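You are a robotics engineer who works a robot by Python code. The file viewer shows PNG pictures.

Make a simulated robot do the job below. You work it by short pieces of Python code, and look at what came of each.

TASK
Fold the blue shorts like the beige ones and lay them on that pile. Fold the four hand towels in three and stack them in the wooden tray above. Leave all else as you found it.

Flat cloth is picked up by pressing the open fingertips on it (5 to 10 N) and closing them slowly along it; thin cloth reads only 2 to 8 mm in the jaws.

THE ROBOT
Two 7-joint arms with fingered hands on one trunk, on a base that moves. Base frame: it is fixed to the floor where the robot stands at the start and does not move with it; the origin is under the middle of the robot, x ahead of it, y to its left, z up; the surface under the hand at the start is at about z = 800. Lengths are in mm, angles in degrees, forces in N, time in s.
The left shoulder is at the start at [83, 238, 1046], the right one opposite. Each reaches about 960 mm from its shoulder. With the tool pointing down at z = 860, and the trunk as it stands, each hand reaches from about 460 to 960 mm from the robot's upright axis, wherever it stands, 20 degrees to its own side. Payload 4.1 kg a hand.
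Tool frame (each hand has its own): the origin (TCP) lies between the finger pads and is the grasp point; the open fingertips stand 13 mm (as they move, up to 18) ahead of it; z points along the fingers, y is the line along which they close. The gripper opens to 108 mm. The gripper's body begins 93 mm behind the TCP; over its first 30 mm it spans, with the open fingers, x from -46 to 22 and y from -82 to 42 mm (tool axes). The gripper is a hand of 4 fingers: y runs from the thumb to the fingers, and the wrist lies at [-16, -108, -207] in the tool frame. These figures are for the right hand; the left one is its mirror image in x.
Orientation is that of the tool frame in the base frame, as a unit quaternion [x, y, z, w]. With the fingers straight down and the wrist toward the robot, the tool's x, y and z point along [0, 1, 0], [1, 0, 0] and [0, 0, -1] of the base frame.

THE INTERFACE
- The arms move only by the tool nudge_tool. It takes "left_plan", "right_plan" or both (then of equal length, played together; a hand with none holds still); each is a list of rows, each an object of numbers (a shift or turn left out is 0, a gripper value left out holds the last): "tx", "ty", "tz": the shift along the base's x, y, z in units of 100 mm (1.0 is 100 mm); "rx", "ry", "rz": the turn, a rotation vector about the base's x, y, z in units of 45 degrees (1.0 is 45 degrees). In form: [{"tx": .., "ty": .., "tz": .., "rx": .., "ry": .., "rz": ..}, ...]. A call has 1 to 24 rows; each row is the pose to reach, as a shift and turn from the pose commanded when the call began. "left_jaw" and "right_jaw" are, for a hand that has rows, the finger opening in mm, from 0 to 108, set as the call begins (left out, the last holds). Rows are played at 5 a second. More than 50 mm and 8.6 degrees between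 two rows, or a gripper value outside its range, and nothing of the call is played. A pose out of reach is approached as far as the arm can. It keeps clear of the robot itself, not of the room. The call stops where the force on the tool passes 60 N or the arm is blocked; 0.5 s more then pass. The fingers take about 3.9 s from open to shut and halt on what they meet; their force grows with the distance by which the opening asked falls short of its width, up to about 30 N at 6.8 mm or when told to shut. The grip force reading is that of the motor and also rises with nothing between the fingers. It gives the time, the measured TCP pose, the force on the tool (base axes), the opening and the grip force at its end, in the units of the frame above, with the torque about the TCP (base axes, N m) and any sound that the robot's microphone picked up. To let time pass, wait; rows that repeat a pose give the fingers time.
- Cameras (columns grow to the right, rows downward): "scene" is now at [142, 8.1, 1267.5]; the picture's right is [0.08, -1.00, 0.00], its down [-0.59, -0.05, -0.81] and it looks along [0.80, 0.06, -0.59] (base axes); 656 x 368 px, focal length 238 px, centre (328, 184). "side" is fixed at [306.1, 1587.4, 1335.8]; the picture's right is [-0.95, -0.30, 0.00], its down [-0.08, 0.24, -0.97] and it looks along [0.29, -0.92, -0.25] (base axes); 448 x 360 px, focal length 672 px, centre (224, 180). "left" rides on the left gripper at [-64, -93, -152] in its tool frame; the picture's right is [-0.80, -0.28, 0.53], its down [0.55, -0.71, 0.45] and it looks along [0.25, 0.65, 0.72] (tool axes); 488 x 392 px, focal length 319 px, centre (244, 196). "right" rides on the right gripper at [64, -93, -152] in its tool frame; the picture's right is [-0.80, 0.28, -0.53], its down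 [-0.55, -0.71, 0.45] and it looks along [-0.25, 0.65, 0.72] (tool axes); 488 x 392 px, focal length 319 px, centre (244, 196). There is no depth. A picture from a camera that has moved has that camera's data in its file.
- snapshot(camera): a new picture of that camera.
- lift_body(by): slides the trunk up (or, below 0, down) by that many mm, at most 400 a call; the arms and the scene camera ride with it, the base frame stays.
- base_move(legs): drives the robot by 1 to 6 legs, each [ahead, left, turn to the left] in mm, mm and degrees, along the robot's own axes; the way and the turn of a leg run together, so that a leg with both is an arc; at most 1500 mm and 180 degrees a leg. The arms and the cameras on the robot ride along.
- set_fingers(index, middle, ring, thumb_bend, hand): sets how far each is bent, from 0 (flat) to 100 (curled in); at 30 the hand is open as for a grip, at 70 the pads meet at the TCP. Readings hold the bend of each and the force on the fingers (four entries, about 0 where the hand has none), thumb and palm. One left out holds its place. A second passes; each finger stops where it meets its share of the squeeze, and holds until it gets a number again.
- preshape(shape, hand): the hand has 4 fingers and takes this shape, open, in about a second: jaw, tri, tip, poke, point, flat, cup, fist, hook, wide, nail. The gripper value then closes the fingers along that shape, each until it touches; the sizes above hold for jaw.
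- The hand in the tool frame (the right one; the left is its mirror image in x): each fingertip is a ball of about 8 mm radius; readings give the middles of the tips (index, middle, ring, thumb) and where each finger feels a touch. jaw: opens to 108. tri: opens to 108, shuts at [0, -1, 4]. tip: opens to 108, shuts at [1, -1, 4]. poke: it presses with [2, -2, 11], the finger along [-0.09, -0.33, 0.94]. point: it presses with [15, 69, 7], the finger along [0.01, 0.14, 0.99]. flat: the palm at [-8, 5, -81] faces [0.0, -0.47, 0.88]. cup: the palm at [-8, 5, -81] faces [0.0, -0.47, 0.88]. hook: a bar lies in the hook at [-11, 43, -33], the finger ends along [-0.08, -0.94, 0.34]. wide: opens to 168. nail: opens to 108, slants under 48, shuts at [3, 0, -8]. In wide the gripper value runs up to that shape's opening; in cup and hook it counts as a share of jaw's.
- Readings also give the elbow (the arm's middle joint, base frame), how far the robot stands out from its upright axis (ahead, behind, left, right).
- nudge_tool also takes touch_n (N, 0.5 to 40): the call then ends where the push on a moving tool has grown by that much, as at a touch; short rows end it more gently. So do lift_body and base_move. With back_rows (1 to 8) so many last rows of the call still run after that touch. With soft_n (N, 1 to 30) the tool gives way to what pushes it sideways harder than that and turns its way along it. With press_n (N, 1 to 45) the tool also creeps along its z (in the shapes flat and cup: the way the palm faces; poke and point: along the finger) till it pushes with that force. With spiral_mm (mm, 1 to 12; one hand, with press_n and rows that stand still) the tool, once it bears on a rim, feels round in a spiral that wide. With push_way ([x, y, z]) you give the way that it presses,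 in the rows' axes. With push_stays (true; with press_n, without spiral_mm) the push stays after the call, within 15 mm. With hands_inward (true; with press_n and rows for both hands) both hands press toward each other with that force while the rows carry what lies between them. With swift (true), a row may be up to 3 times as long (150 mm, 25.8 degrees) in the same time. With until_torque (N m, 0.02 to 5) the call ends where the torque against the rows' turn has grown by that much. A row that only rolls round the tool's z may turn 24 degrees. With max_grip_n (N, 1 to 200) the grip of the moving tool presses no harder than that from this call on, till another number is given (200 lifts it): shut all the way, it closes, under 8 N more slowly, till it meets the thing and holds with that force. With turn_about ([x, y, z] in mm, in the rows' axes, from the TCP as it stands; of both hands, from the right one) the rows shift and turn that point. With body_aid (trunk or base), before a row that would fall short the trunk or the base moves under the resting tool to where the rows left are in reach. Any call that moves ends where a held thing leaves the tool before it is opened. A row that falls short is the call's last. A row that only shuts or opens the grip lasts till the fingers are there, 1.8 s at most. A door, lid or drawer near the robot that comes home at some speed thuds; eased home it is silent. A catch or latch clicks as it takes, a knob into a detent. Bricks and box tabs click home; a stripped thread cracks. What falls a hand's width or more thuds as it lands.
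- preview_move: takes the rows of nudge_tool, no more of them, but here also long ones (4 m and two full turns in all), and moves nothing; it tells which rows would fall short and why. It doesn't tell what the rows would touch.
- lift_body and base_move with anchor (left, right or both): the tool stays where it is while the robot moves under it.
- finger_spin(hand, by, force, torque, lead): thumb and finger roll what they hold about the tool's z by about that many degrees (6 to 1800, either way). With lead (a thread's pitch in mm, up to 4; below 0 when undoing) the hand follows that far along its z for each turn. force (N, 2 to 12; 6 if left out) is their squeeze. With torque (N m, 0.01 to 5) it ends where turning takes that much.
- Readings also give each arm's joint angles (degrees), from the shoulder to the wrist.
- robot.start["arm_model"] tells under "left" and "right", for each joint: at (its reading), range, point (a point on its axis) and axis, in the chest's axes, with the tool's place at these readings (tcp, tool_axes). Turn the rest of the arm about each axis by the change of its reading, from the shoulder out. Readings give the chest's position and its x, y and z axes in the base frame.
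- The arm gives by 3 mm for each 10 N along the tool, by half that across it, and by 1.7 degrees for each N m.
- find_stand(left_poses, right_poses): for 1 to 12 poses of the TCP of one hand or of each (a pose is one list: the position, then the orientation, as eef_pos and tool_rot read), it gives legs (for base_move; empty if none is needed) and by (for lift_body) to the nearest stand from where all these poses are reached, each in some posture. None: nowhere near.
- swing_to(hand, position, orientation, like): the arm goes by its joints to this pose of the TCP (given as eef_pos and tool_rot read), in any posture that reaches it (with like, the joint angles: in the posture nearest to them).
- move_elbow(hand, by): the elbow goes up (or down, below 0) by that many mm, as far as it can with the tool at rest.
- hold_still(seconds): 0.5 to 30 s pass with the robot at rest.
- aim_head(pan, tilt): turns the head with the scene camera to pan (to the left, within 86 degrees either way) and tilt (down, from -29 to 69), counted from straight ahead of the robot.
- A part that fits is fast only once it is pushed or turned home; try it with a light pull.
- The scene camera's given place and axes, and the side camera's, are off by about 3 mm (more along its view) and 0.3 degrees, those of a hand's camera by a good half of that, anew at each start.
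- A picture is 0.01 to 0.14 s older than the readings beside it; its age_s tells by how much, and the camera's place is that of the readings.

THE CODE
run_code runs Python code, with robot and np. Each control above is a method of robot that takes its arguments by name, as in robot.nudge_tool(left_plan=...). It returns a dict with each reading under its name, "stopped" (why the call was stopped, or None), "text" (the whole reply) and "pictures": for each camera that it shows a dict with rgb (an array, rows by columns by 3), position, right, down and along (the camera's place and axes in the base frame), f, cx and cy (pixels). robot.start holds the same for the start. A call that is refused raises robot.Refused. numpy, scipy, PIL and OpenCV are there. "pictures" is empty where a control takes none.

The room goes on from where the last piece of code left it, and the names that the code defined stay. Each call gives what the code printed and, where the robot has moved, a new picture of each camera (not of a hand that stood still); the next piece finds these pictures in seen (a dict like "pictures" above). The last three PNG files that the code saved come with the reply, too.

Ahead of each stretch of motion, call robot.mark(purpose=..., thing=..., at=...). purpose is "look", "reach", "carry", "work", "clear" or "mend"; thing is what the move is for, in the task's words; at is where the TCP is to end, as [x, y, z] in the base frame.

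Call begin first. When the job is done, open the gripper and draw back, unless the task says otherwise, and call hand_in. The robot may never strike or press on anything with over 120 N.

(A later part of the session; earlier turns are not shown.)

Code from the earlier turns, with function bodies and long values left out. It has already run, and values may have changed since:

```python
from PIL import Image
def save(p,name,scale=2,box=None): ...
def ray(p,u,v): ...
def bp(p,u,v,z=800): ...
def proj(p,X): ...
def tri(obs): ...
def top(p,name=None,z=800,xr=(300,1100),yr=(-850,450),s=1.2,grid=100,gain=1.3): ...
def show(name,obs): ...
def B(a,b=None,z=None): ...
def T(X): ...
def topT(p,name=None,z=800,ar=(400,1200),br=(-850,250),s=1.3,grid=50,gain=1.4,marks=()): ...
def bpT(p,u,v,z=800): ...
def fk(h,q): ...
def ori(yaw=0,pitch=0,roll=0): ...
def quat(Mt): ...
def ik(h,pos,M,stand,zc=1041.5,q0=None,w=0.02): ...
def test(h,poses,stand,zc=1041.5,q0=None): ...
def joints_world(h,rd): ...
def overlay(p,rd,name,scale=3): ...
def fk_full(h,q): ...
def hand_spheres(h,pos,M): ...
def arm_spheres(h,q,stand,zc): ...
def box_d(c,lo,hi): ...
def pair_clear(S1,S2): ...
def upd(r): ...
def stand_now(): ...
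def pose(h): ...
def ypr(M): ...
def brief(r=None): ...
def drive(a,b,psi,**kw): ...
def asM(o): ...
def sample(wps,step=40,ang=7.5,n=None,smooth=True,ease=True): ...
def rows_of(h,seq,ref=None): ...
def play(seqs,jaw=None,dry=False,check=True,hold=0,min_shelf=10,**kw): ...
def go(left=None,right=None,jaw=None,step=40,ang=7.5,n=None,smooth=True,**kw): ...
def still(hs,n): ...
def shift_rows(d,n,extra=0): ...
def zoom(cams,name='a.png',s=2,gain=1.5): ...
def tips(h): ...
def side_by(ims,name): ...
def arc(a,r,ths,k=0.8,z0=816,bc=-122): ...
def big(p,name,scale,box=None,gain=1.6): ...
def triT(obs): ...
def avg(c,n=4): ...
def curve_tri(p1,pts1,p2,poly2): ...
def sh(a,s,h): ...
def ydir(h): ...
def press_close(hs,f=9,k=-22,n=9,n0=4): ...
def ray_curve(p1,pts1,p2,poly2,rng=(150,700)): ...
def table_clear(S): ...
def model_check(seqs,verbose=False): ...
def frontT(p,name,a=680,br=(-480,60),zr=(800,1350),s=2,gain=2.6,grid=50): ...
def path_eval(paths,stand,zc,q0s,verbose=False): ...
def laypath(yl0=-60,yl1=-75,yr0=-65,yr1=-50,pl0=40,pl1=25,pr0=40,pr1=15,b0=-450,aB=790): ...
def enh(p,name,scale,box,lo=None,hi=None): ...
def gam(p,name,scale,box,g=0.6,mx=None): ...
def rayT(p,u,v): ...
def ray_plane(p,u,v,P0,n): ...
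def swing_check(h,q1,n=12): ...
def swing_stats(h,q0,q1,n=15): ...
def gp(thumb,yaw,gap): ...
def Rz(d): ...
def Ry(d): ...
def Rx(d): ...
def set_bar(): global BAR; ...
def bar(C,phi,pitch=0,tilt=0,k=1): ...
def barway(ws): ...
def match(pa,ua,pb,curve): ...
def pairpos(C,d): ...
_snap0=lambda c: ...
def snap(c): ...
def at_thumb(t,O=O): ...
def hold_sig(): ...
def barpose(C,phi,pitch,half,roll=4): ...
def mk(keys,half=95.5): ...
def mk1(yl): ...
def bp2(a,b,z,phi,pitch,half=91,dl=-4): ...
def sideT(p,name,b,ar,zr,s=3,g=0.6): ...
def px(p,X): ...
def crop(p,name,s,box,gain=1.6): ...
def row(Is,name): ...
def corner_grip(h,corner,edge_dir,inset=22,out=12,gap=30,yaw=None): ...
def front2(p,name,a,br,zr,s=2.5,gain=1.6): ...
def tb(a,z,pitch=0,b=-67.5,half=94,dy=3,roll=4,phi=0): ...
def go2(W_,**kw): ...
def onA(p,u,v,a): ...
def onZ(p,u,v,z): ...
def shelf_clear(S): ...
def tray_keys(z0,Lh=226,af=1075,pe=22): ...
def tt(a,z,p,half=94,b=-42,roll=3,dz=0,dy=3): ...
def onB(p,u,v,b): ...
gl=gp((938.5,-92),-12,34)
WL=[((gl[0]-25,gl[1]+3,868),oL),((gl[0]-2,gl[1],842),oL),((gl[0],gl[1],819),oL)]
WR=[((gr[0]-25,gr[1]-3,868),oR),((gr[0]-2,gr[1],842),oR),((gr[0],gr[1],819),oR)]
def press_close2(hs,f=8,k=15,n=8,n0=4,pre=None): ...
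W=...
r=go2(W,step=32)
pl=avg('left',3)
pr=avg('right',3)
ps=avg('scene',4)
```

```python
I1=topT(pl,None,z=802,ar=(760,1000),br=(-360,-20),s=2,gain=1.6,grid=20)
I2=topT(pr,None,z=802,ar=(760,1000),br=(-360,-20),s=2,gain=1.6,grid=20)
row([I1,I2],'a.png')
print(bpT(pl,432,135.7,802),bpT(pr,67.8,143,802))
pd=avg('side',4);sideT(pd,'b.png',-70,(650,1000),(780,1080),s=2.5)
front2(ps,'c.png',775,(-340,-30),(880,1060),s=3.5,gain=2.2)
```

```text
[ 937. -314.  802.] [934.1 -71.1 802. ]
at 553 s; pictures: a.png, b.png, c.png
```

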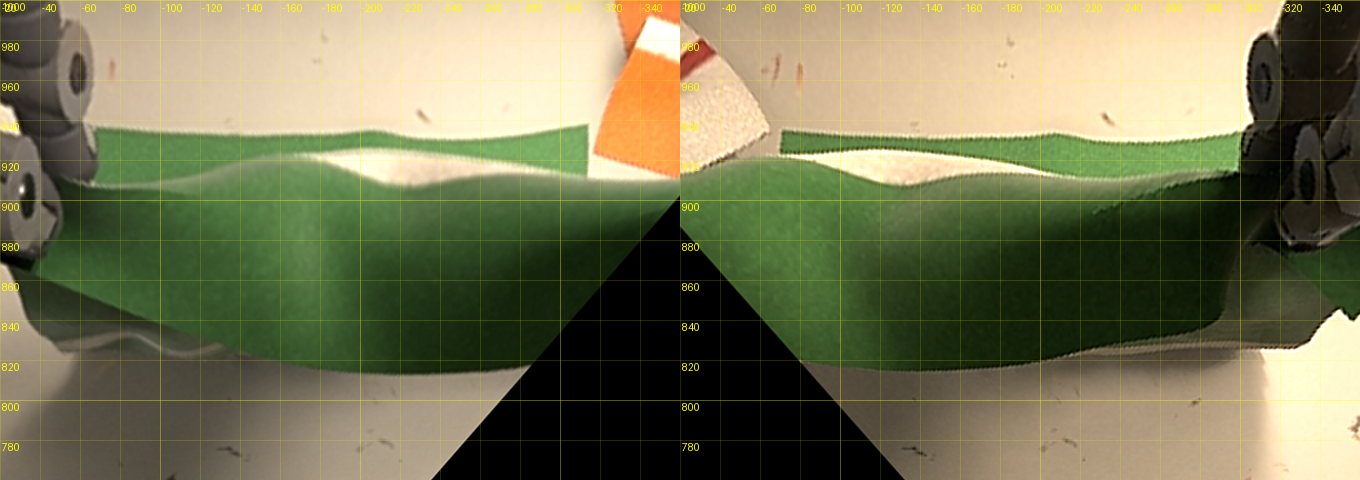

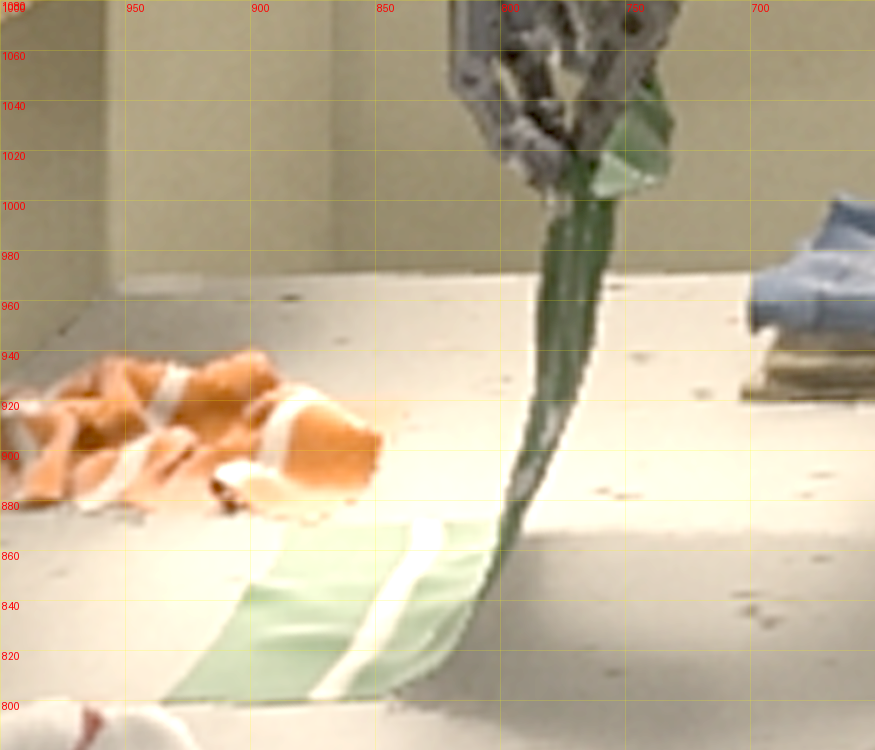

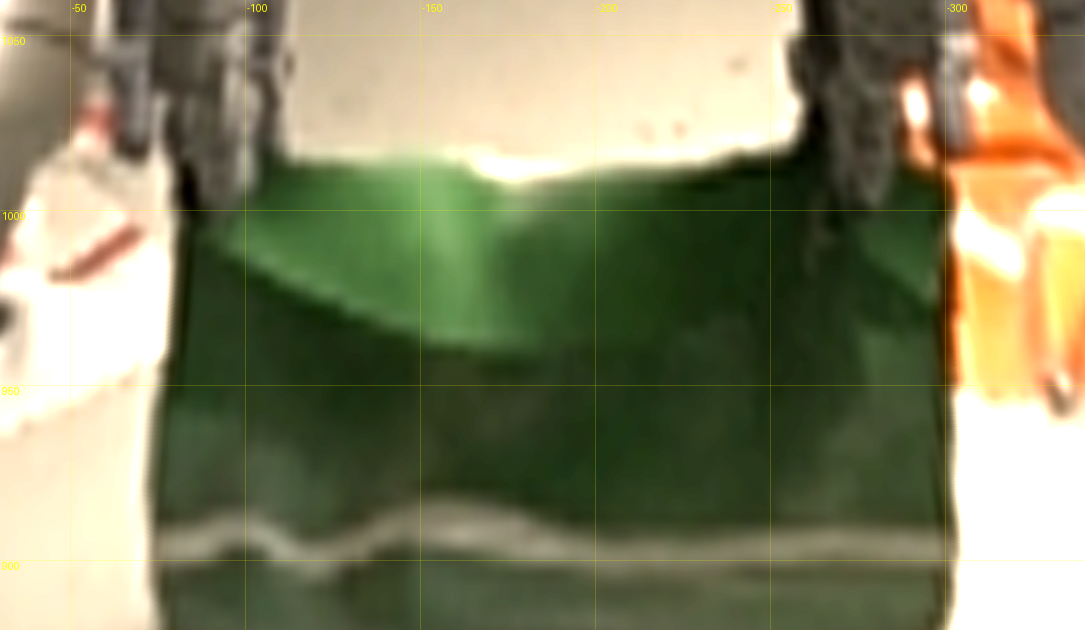

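```python
A0=935;bc=-188
robot.mark(purpose='work',thing='green hand towel',at=B(A0-128,bc+97,822).tolist())
W=[tb(745,972,0,b=bc,half=96),tb(705,912,-2,b=bc,half=97),tb(698,888,-4,b=bc,half=97),tb(722,872,-6,b=bc,half=97),tb(770,845,-9,b=bc,half=97),tb(A0-130,823,-10,b=bc,half=97)]
r=go2(W,step=24);brief(r);hold_sig()
pl=avg('left',3);pr=avg('right',3);ps=avg('scene',4);pd=avg('side',4)
I1=topT(pl,None,z=804,ar=(660,980),br=(-360,-20),s=2,gain=1.6,grid=20)
I2=topT(pr,None,z=804,ar=(660,980),br=(-360,-20),s=2,gain=1.6,grid=20)
row([I1,I2],'a.png')
sideT(pd,'b.png',-68,(650,1000),(780,900),s=3.5)
```

```text
12 rows {'shelf': 95, 'pair': 44, 'table': 127, 'err': 0} reach ok
stopped: None | t 556.5 {}
left [805.2 -91.4 822.5] ypr [-3.  -9.9 -3.9] F [-0.  -0.7 -0.3] gap 0.0 grip 30.2 ff [0.1, 0.0, 0.0, 0.1, 0.0, 0.0] q [ 63.  38. -84.  95.  42. -61.  82.]
right [ 805.5 -284.1  821.8] ypr [ 2.8 -9.8  3.9] F [-1.6 -0.3  0. ] gap 0.0 grip 30.1 ff [0.0, 0.0, 0.0, 0.1, 0.0, 0.0] q [ 58.  42. -79.  97.  41. -61.  76.]
stand [ 134.5 -162.    -0.2] 1245.8
left [14.7 15.9 30.6] right [14.  15.3 29.7]
at 557 s; pictures: scene, right, left, side, a.png, b.png
```

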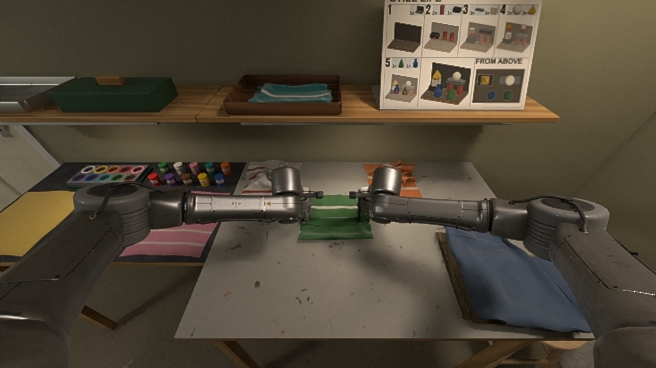

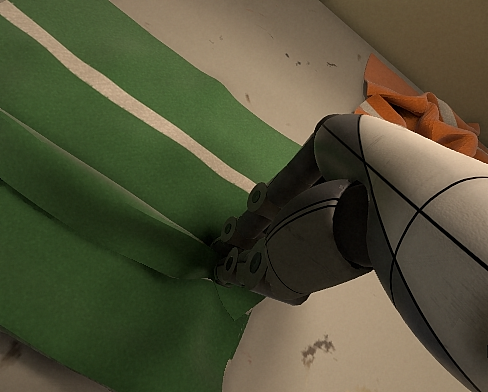

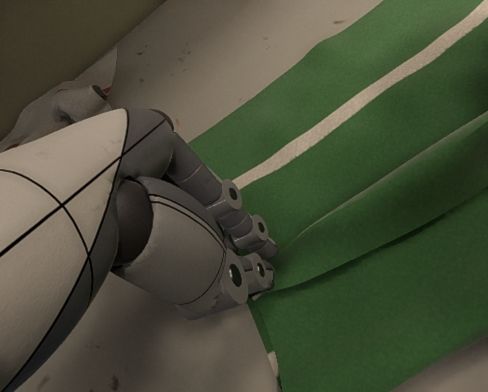

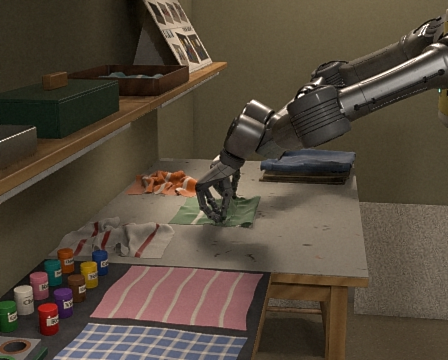

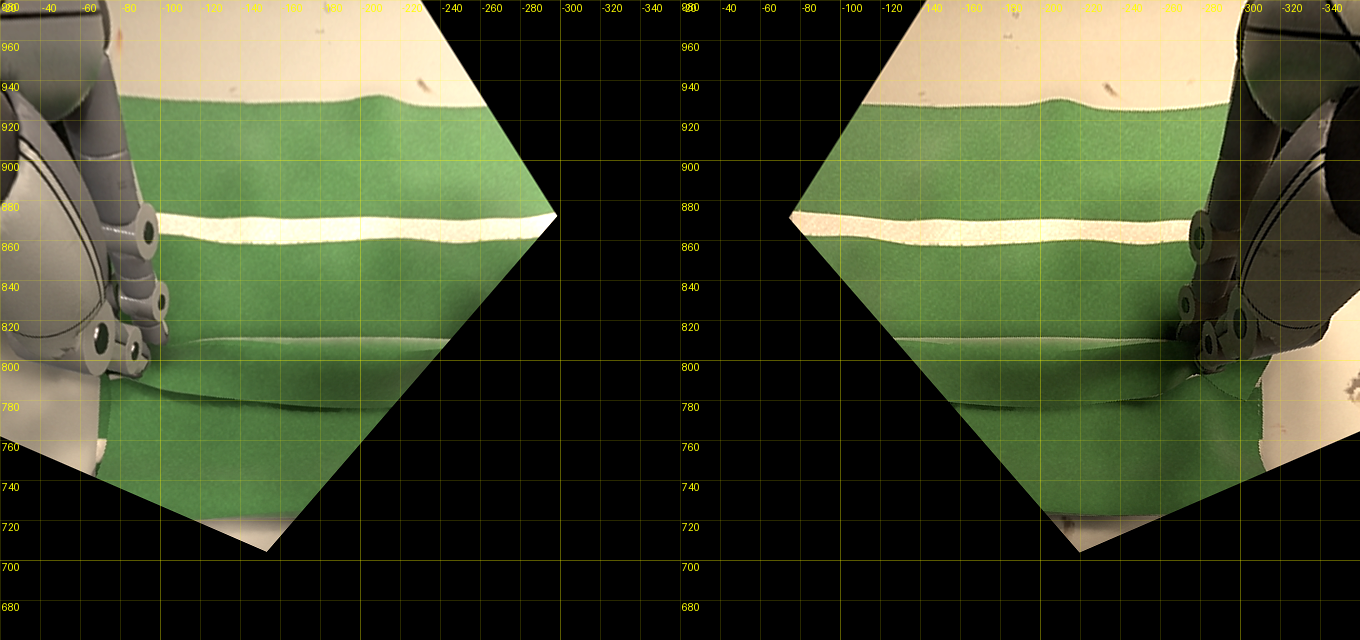

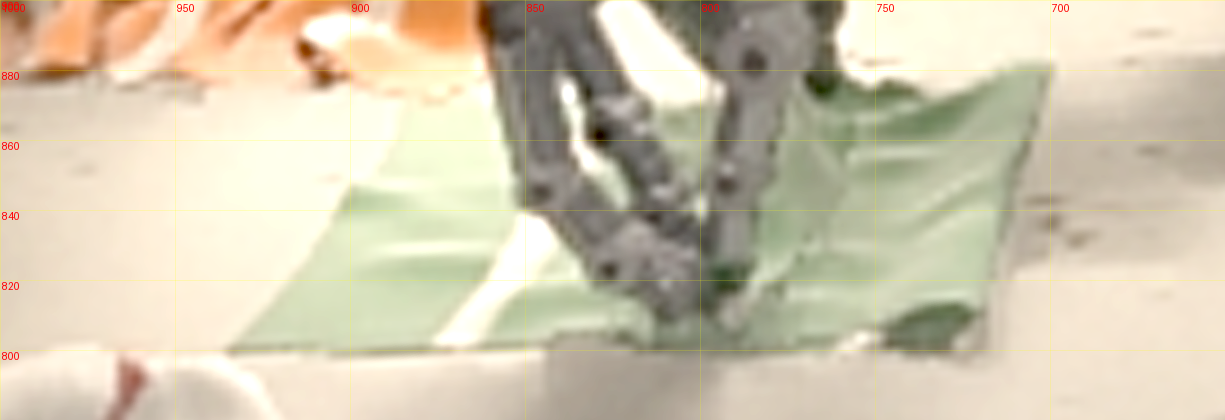

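```python
robot.mark(purpose='clear',thing='green hand towel',at=B(785,-91,862).tolist())
def rel_rows(keys,hold=3,**kw):
    """hold a few rows for the fingers, then follow the two-hand keys"""
    s=sample({'left':[w[0] for w in keys],'right':[w[1] for w in keys]},**kw)
    return {h:[pose(h)]*hold+s[h] for h in s}
seq=rel_rows([tb(805,828,-9,b=bc,half=97),tb(802,846,-6,b=bc,half=97),tb(785,864,-2,b=bc-1,half=97)],hold=3,step=10)
r=play(seq,jaw=32);brief(r)
pl=avg('left',3);pr=avg('right',3);ps=avg('scene',4);pd=avg('side',4)
I1=topT(pl,None,z=804,ar=(660,980),br=(-360,-20),s=2,gain=1.6,grid=20)
I2=topT(pr,None,z=804,ar=(660,980),br=(-360,-20),s=2,gain=1.6,grid=20)
row([I1,I2],'a.png')
sideT(pd,'b.png',-68,(650,1000),(780,900),s=3.5)
topT(ps,'c.png',z=804,ar=(660,980),br=(-360,-20),s=2.5,gain=1.7,grid=20)
```

```text
8 rows {'shelf': 120, 'pair': 44, 'table': 126, 'err': 0} reach ok
stopped: None | t 559.3 {}
left [784.9 -91.3 864.1] ypr [-3. -2. -4.] F [ 1.4 -0.1  0.3] gap 32.5 grip 0.1 ff [0.0, 0.0, 0.0, 0.1, 0.0, 0.0] q [ 62.  42. -84. 107.  30. -66.  91.]
right [ 785.3 -286.9  864.3] ypr [ 2.7 -2.   3.9] F [ 0.9  1.  -0.3] gap 33.4 grip 0.1 ff [0.0, 0.1, 0.1, 0.0, 0.0, 0.0] q [ 56.  47. -77. 108.  30. -66.  83.]
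stand [ 134.5 -162.    -0.2] 1246.0
at 559 s; pictures: scene, right, left, side, a.png, b.png, c.png
```

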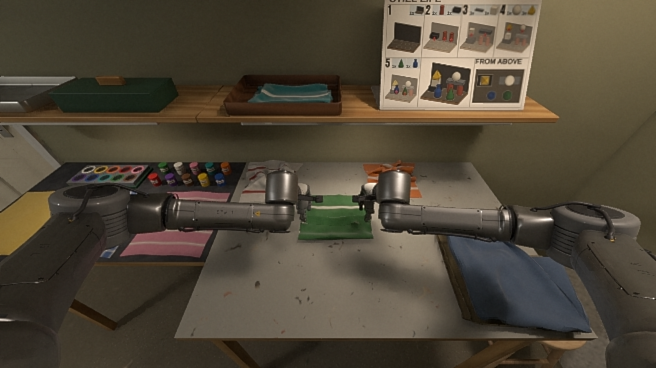

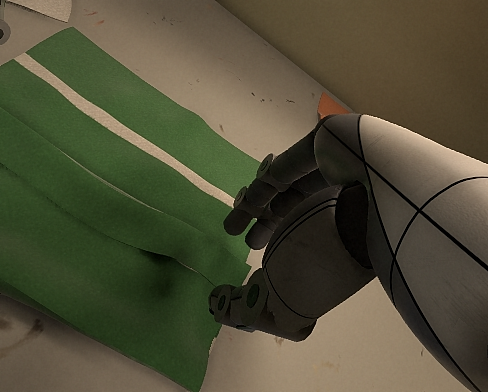

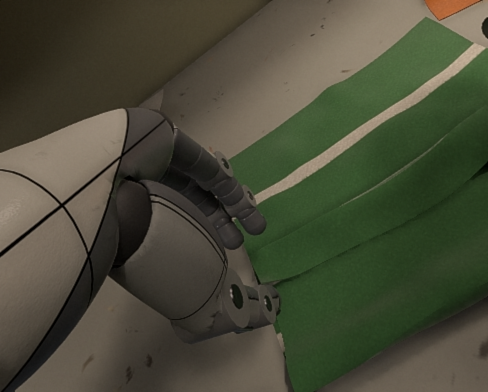

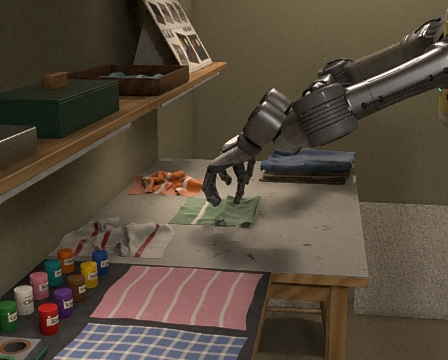

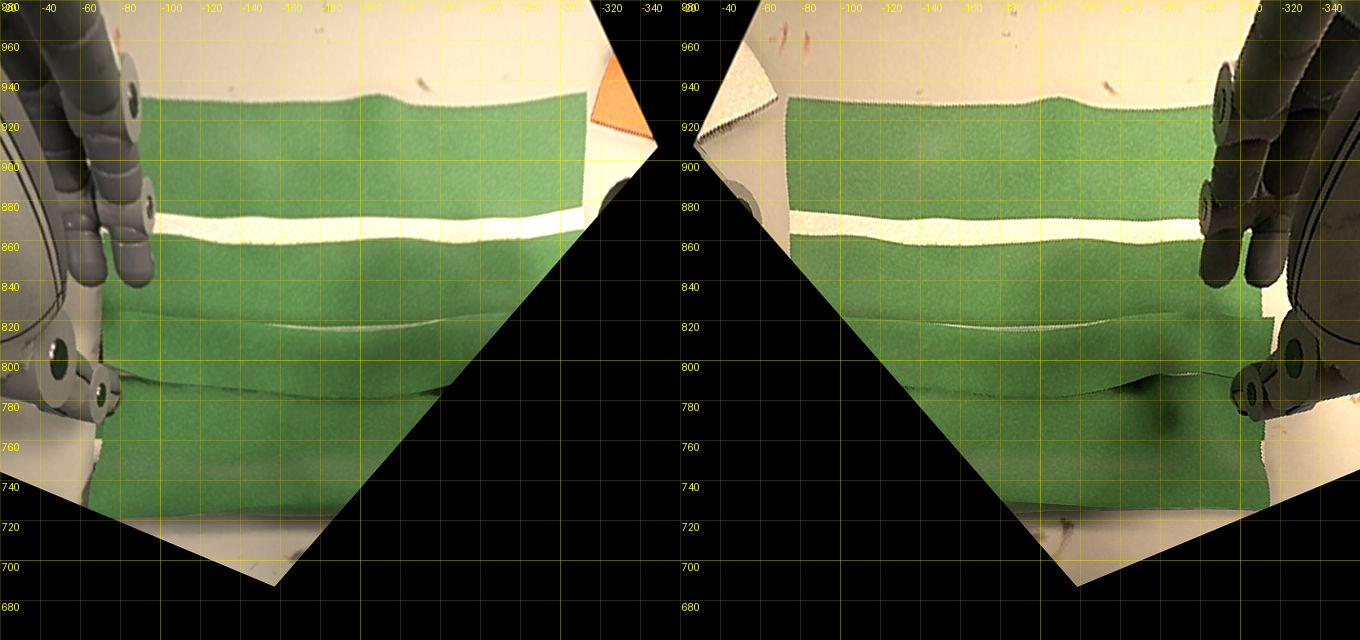

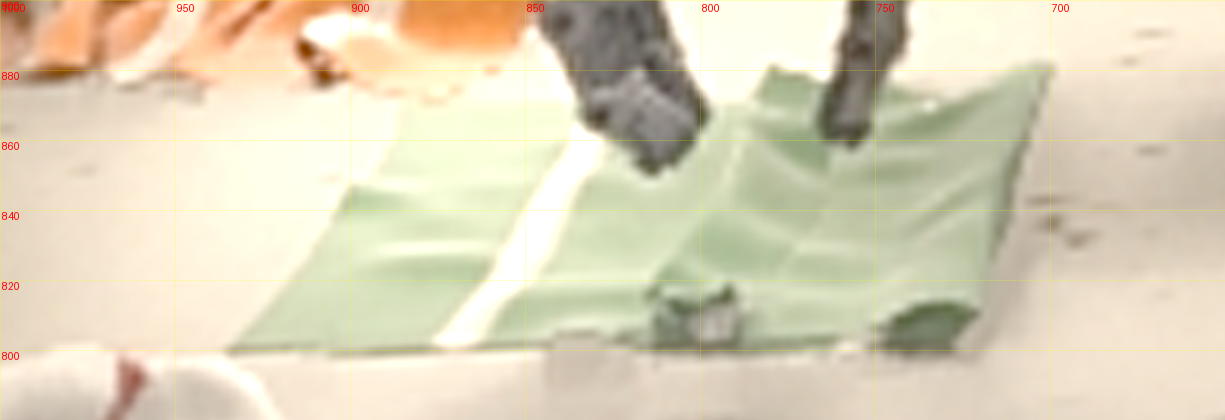

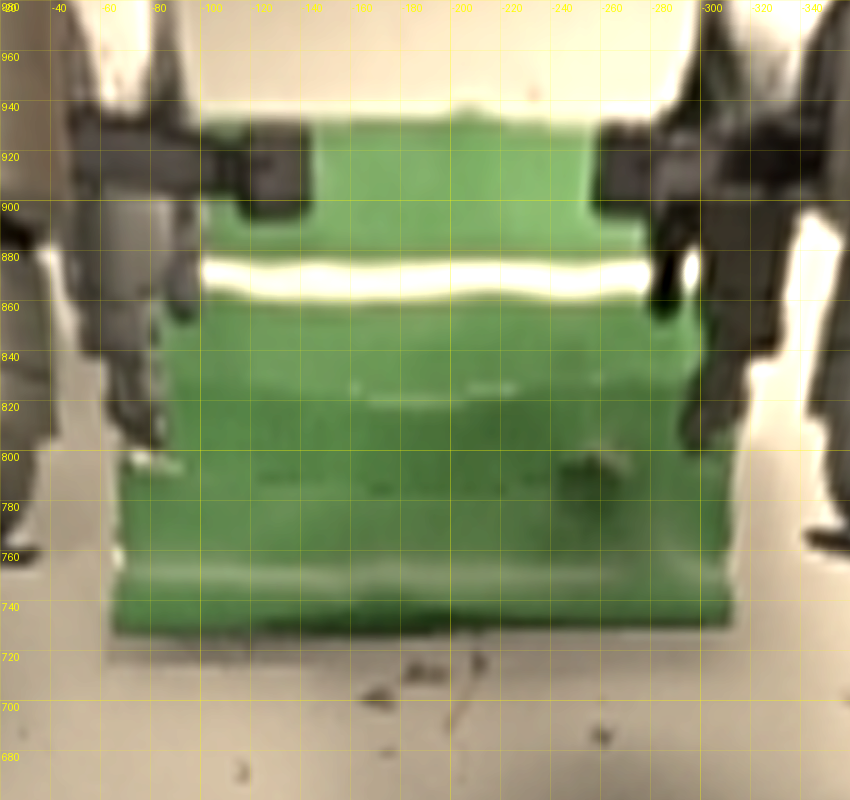

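```python
bc=-190
def tb2(aL,aR,z,p,b,half,dy=3,roll=2):
    l,rr=tb(0,z,p,b=b,half=half,dy=dy,roll=roll);return (l[0]+[aL,0,0],l[1]),(rr[0]+[aR,0,0],rr[1])
robot.mark(purpose='reach',thing='green hand towel',at=B(734,bc+98,818).tolist())
W=[tb2(752,754,856,1,bc,98,roll=3),tb2(735,738,840,3,bc,98,dy=2),tb2(734,737,818,3,bc,98,dy=2)]
r=go2(W,jaw=36,n=6);brief(r);print(np.round(tips('left')),np.round(tips('right')))
robot.mark(purpose='work',thing='green hand towel',at=B(749,bc+98,814).tolist())
r=press_close2(['left','right'],f=6,k=15,n=8,n0=3)
pl=avg('left',3);pr=avg('right',3)
row([crop(pl,None,3.2,(150,130,370,350),1.7),crop(pr,None,3.2,(118,130,338,350),1.7)],'a.png')
pd=avg('side',4);sideT(pd,'b.png',-68,(650,1000),(780,900),s=3.5)
```

```text
6 rows {'shelf': 171, 'pair': 35, 'table': 112, 'err': 0} reach ok
stopped: None | t 561.0 {}
left [734.3 -91.9 818. ] ypr [-2.1  2.9 -1.9] F [ 0.2 -2.4 -0.5] gap 35.9 grip 0.1 ff [0.0, 0.0, 0.0, 0.0, 0.1, 0.0] q [ 55.  41. -88. 111.  14. -72.  98.]
right [ 736.9 -287.1  818.1] ypr [2.4 2.7 2.1] F [1.5 0.6 0.1] gap 36.8 grip 0.0 ff [0.0, 0.0, 0.1, 0.1, 0.0, 0.0] q [ 48.  46. -80. 113.  13. -69.  90.]
stand [ 134.5 -162.    -0.2] 1245.4
[[ 759. -103.  815.]
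 [ 761.  -83.  815.]
 [ 761.  -65.  818.]
 [ 709.  -89.  814.]] [[ 762. -277.  816.]
 [ 764. -295.  816.]
 [ 764. -314.  818.]
 [ 710. -290.  814.]]
stopped: None | t 561.9 {}
left [734.  -92.2 813.9] ypr [-2.   2.8 -2. ] F [ 0.1 -1.2  6.2] gap 36.3 grip 0.1 ff [0.0, 0.0, 0.1, 0.0, 5.2, 0.0] q [ 54.  40. -88. 110.  14. -72.  98.]
right [ 736.9 -287.4  814.3] ypr [2.4 2.9 2.1] F [ 1.1 -0.5  5.9] gap 37.0 grip 0.1 ff [0.0, 0.0, 0.0, 0.1, 5.3, 0.0] q [ 47.  46. -80. 112.  13. -68.  90.]
stand [ 134.4 -162.    -0.2] 1245.7
[array([[ 759., -103.,  811.],
       [ 761.,  -83.,  811.],
       [ 761.,  -65.,  814.],
       [ 708.,  -90.,  809.]]), array([[ 762., -277.,  812.],
       [ 764., -296.,  812.],
       [ 764., -315.,  815.],
       [ 711., -291.,  810.]])]
stopped: None | t 564.2 {}
left [749.1 -92.8 814.7] ypr [-2.1  2.9 -2. ] F [-0.1 -0.6  6.8] gap 0.0 grip 30.2 ff [0.0, 0.1, 0.0, 0.0, 0.0, 0.1] q [ 55.  40. -87. 108.  15. -70.  97.]
right [ 751.9 -286.2  815.3] ypr [2.4 2.9 2.1] F [-1.9  2.1  6.9] gap 0.0 grip 30.0 ff [0.0, 0.0, 0.0, 0.1, 0.1, 0.1] q [ 48.  45. -80. 110.  14. -67.  89.]
stand [ 134.5 -162.    -0.2] 1245.5
left [14.8 15.6 29.7] right [16.6 16.6 30.3]
at 566 s; pictures: scene, right, left, side, a.png, b.png
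```

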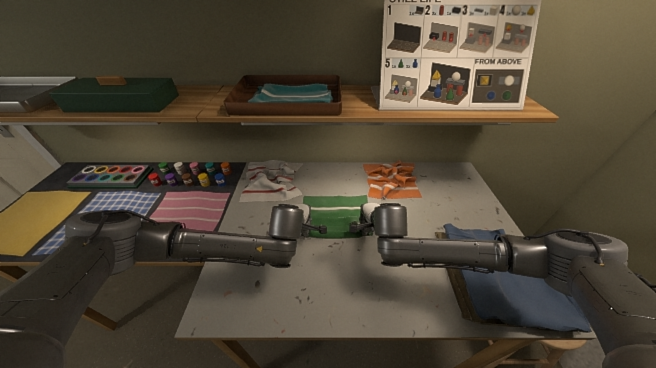

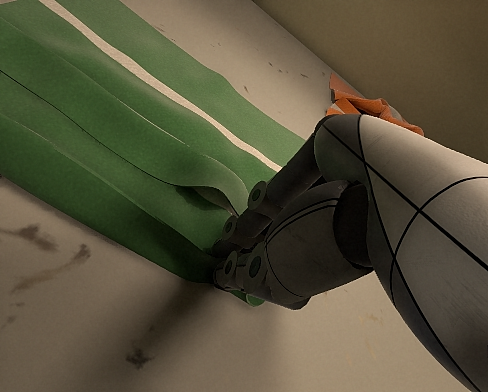

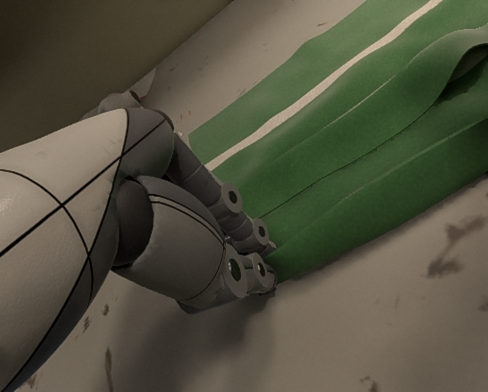

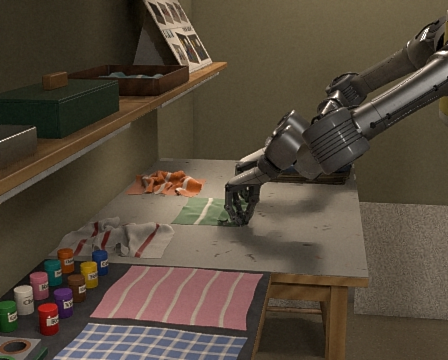

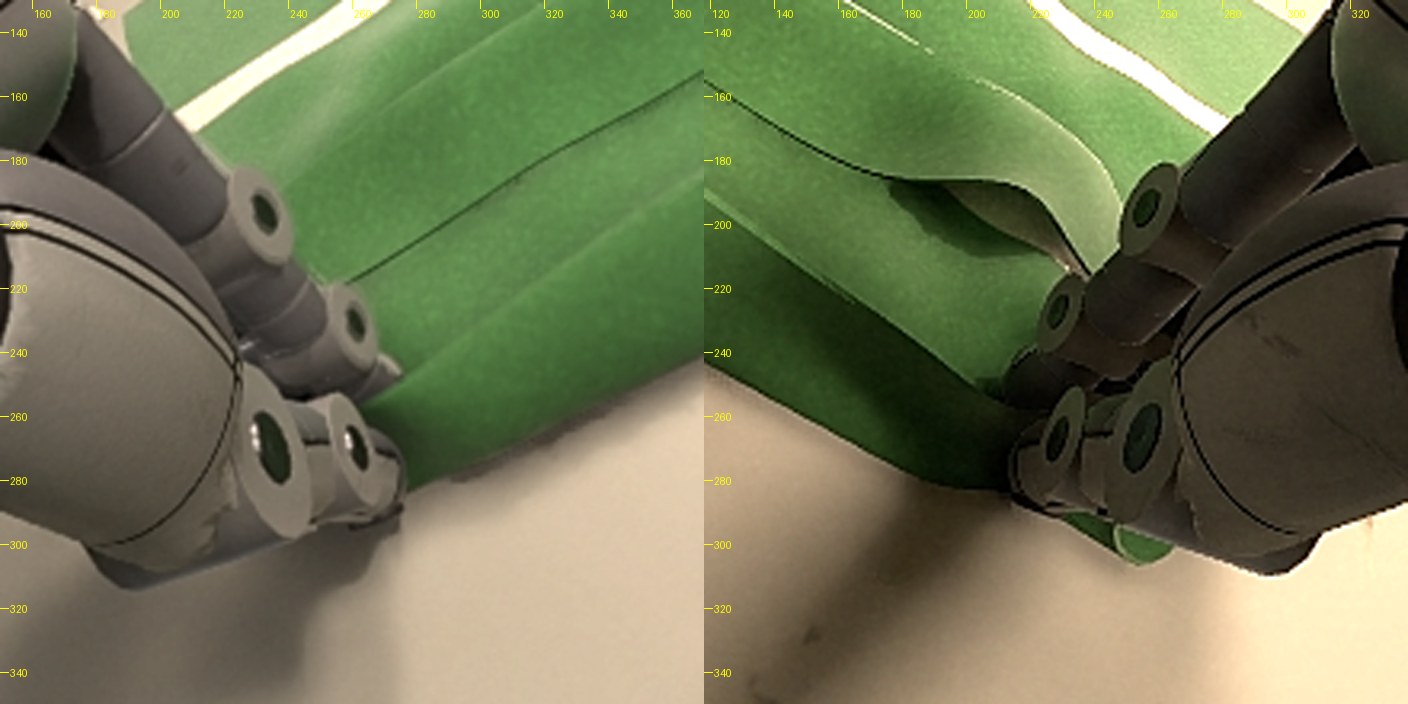

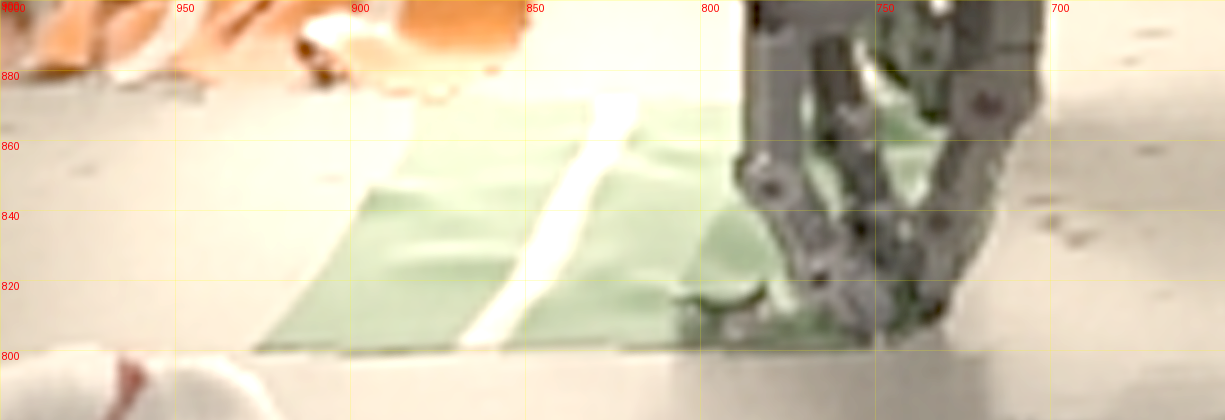

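```python
robot.mark(purpose='carry',thing='green hand towel',at=B(800,-68,1085).tolist())
W=[tb(754,845,3,b=-189,half=97,dy=2,roll=2.5),tb(772,920,4,b=-184,half=97,roll=3),tb(792,1010,8,b=-174,half=97,roll=3),tb(800,1085,14,b=-165,half=97,roll=3)]
r=go2(W,step=30);brief(r);hold_sig()
pl=avg('left',3);pr=avg('right',3);ps=avg('scene',4);pd=avg('side',4)
I1=sideT(pd,None,-45,(680,920),(790,1130),s=2.4)
I2=front2(ps,None,795,(-330,0),(790,1130),s=2.4,gain=2.2)
row([I1,I2],'a.png')
row([Image.fromarray(np.clip(pl['rgb']*1.6,0,255).astype(np.uint8)).resize((683,549)),Image.fromarray(np.clip(pr['rgb']*1.6,0,255).astype(np.uint8)).resize((683,549))],'b.png')
```

```text
10 rows {'shelf': 54, 'pair': 38, 'table': 159, 'err': 0} reach ok
stopped: None | t 568.8 {}
left [ 800.2  -67.8 1081.6] ypr [-2.6 14.  -3.2] F [-1.4 -2.6 -1. ] gap 0.0 grip 30.5 ff [0.0, 0.0, 0.1, 0.0, 0.0, 0.1] q [ 73.  54. -74. 124.  32. -79.  92.]
right [ 801.  -262.4 1081.8] ypr [ 2.9 13.8  2.9] F [ 1.3  3.1 -0.8] gap 0.0 grip 30.1 ff [0.0, 0.0, 0.0, 0.1, 0.0, 0.0] q [ 68.  52. -68. 123.  31. -81.  86.]
stand [ 134.4 -162.    -0.2] 1246.7
left [13.2 16.  30.8] right [14.5 15.5 30.5]
at 571 s; pictures: scene, right, left, side, a.png, b.png
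```

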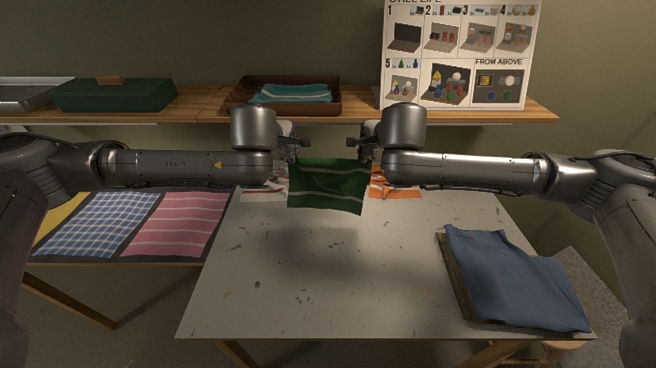

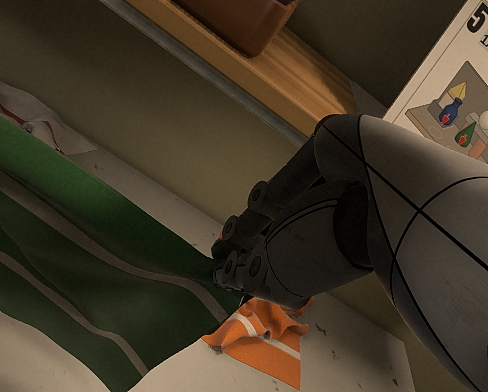

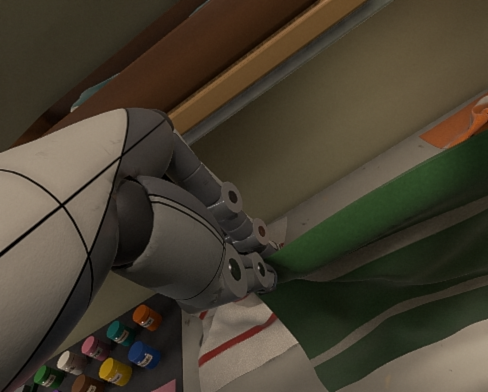

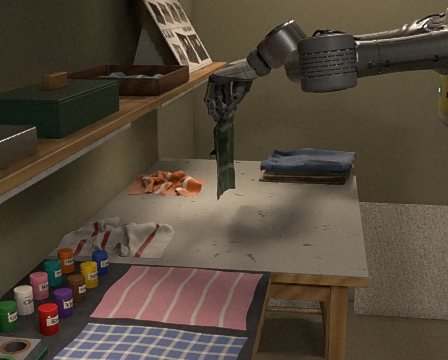

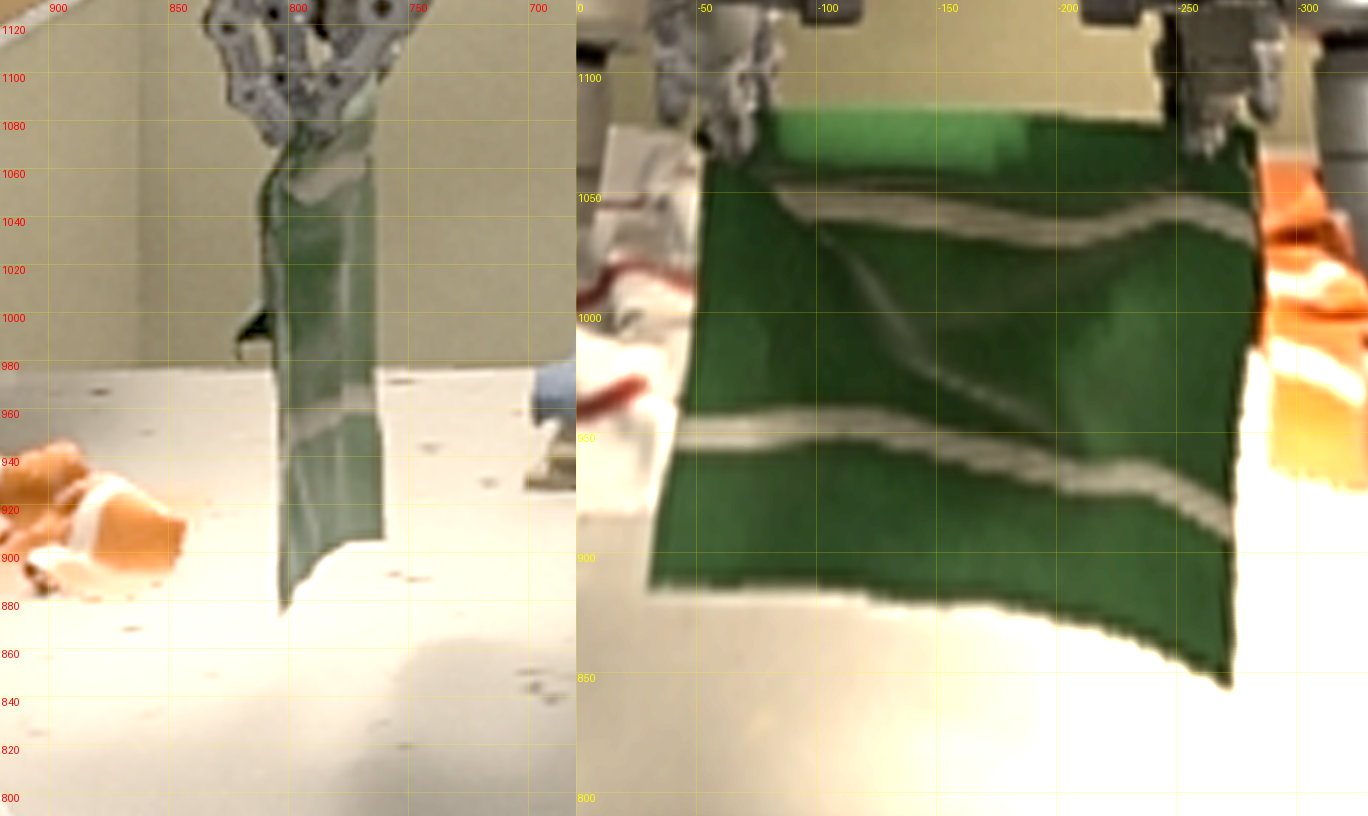

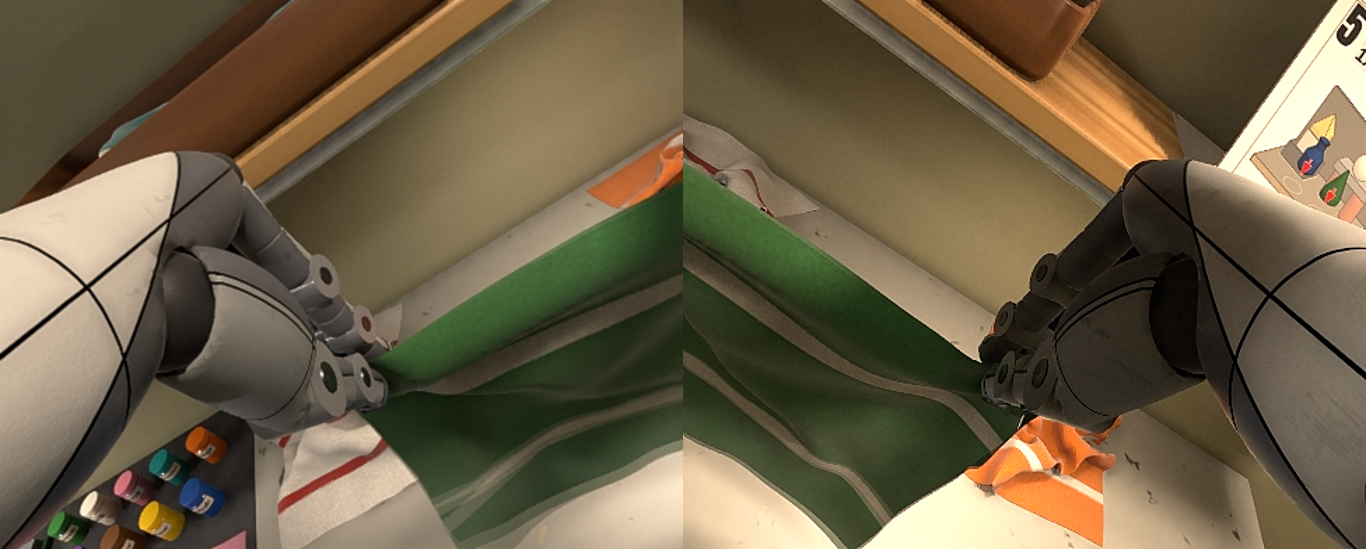

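```python
ps=avg('scene',8);pd=avg('side',8)
I1=crop(ps,None,7,(275,140,380,225),2.4)
I2=crop(pd,None,6,(195,95,255,205),2.4)
row([I1,I2],'a.png')
```

```text
at 571 s; pictures: a.png
```

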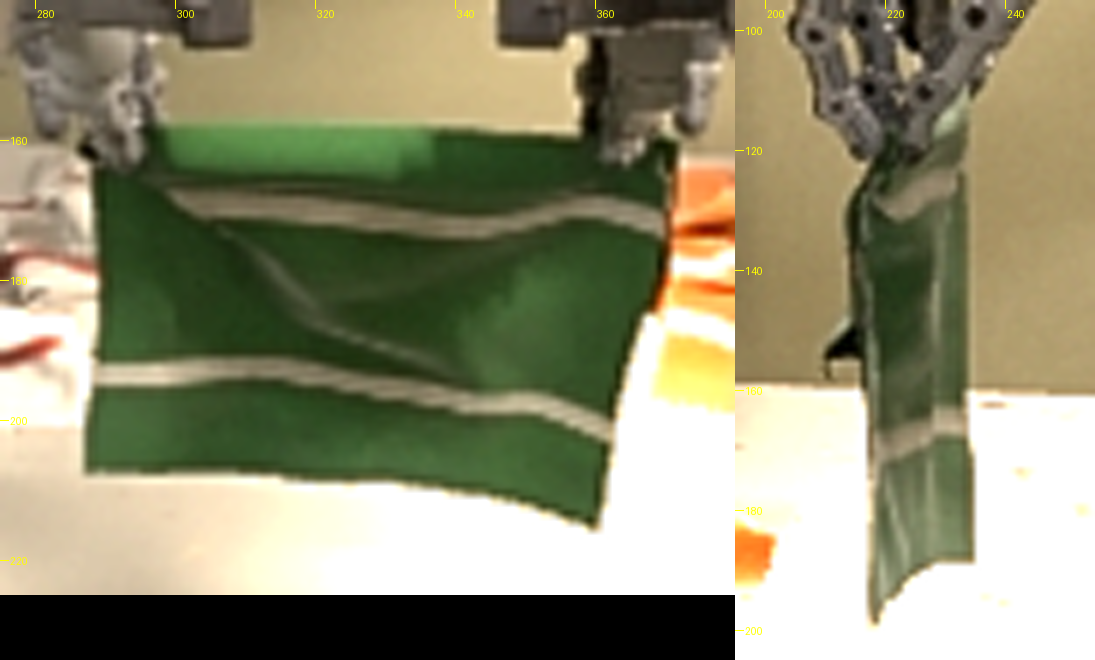

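```python
def sc(x,y): return (275+x/7,140+y/7)
def sd(x,y): return (195+(x-735)/6,95+y/6)
print('BL',triT([(ps,*sc(84,473)),(pd,*sd(875,625))]))
print('BR',triT([(ps,*sc(600,531)),(pd,*sd(974,562))]))
print('stripe2 L',triT([(ps,*sc(92,375)),(pd,*sd(874,452))]))
print('stripe2 R',triT([(ps,*sc(612,433)),(pd,*sd(968,428))]))
print('stripe1 R',triT([(ps,*sc(668,226)),(pd,*sd(965,178))]))
print('flap tip',onB(pd,*sd(826,358),-55),onB(pd,*sd(828,376),-55))
```

```text
BL (array([798.6, -28.8, 881.4]), [array([-0.,  0.]), array([0., 0.])])
BR (array([ 792.8, -273.8,  843.1]), [array([-0. ,  0.4]), array([-0.3, -0.3])])
stripe2 L (array([799. , -40.3, 949. ]), [array([ 0. , -0.8]), array([0.7, 0.8])])
stripe2 R (array([ 796.1, -273.7,  907.6]), [array([-0. ,  0.6]), array([-0.4, -0.5])])
stripe1 R (array([ 800.7, -285.9, 1023.9]), [array([-0.1,  1.3]), array([-0.8, -1.1])])
flap tip [823. -55. 986.] [822. -55. 978.]
at 571 s; pictures: none, as the robot has not moved
```

```python
def sk(a,z,p,da,dz,b=-170,half=96,roll=3,dy=3):
    """two-hand pose, right hand ahead by da and higher by dz"""
    phi=np.degrees(np.arctan2(da,2*half))
    l,rr=tb(a,z,p,b=b,half=half,roll=roll,dy=dy,phi=0)
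    return (l[0]+[-da/2,0,-dz/2],ori(phi*.5-dy,p,-roll)),(rr[0]+[da/2,0,dz/2],ori(phi*.5+dy,p,roll))
Wa=[sk(740,1066,8,0,16,b=-167),sk(676,1040,3,0,30),sk(668,1026,2,0,32),sk(684,1004,0,2,31),sk(722,972,-2,5,30),sk(775,940,-4,8,29),sk(822,922,-6,10,28)]
go2(Wa,step=26,dry=True)
```

```text
14 rows {'shelf': 65, 'pair': 42, 'table': 210, 'err': 0} reach ok
at 571 s; pictures: scene, side
```

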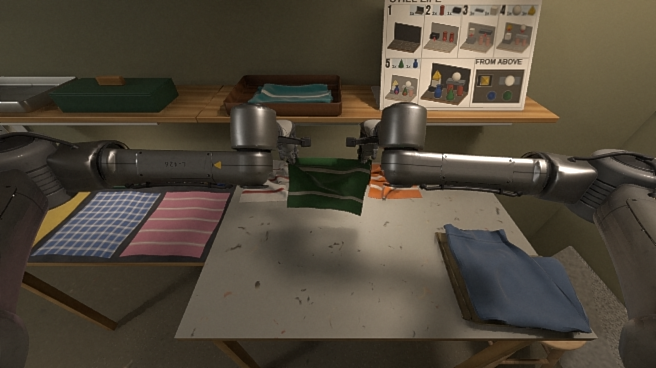

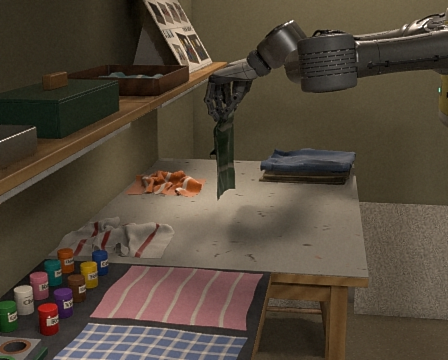

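```python
robot.mark(purpose='mend',thing='green hand towel',at=B(817,-74,908).tolist())
r=go2(Wa,step=24);brief(r);hold_sig()
pl=avg('left',3);pr=avg('right',3);ps=avg('scene',4);pd=avg('side',6)
sideT(pd,'b.png',-48,(640,920),(780,960),s=4)
topT(ps,'c.png',z=802,ar=(620,940),br=(-340,0),s=2.5,gain=1.7,grid=20)
```

```text
15 rows {'shelf': 65, 'pair': 42, 'table': 210, 'err': 0} reach ok
stopped: None | t 574.5 {}
left [817.2 -74.4 908.5] ypr [-1.7 -5.9 -2.9] F [ 0.7 -0.4 -0.6] gap 0.0 grip 29.8 ff [0.0, 0.1, 0.0, 0.0, 0.0, 0.0] q [ 67.  44. -79. 104.  43. -68.  83.]
right [ 826.  -265.5  935.4] ypr [ 4.3 -6.1  2.9] F [-0.1  2.2  0.4] gap 0.0 grip 29.9 ff [0.0, 0.0, 0.1, 0.0, 0.0, 0.1] q [ 65.  44. -72. 103.  46. -70.  74.]
stand [ 134.4 -162.    -0.2] 1245.7
left [12.3 15.6 31. ] right [15.1 15.9 30.5]
at 576 s; pictures: scene, right, left, side, b.png, c.png
```

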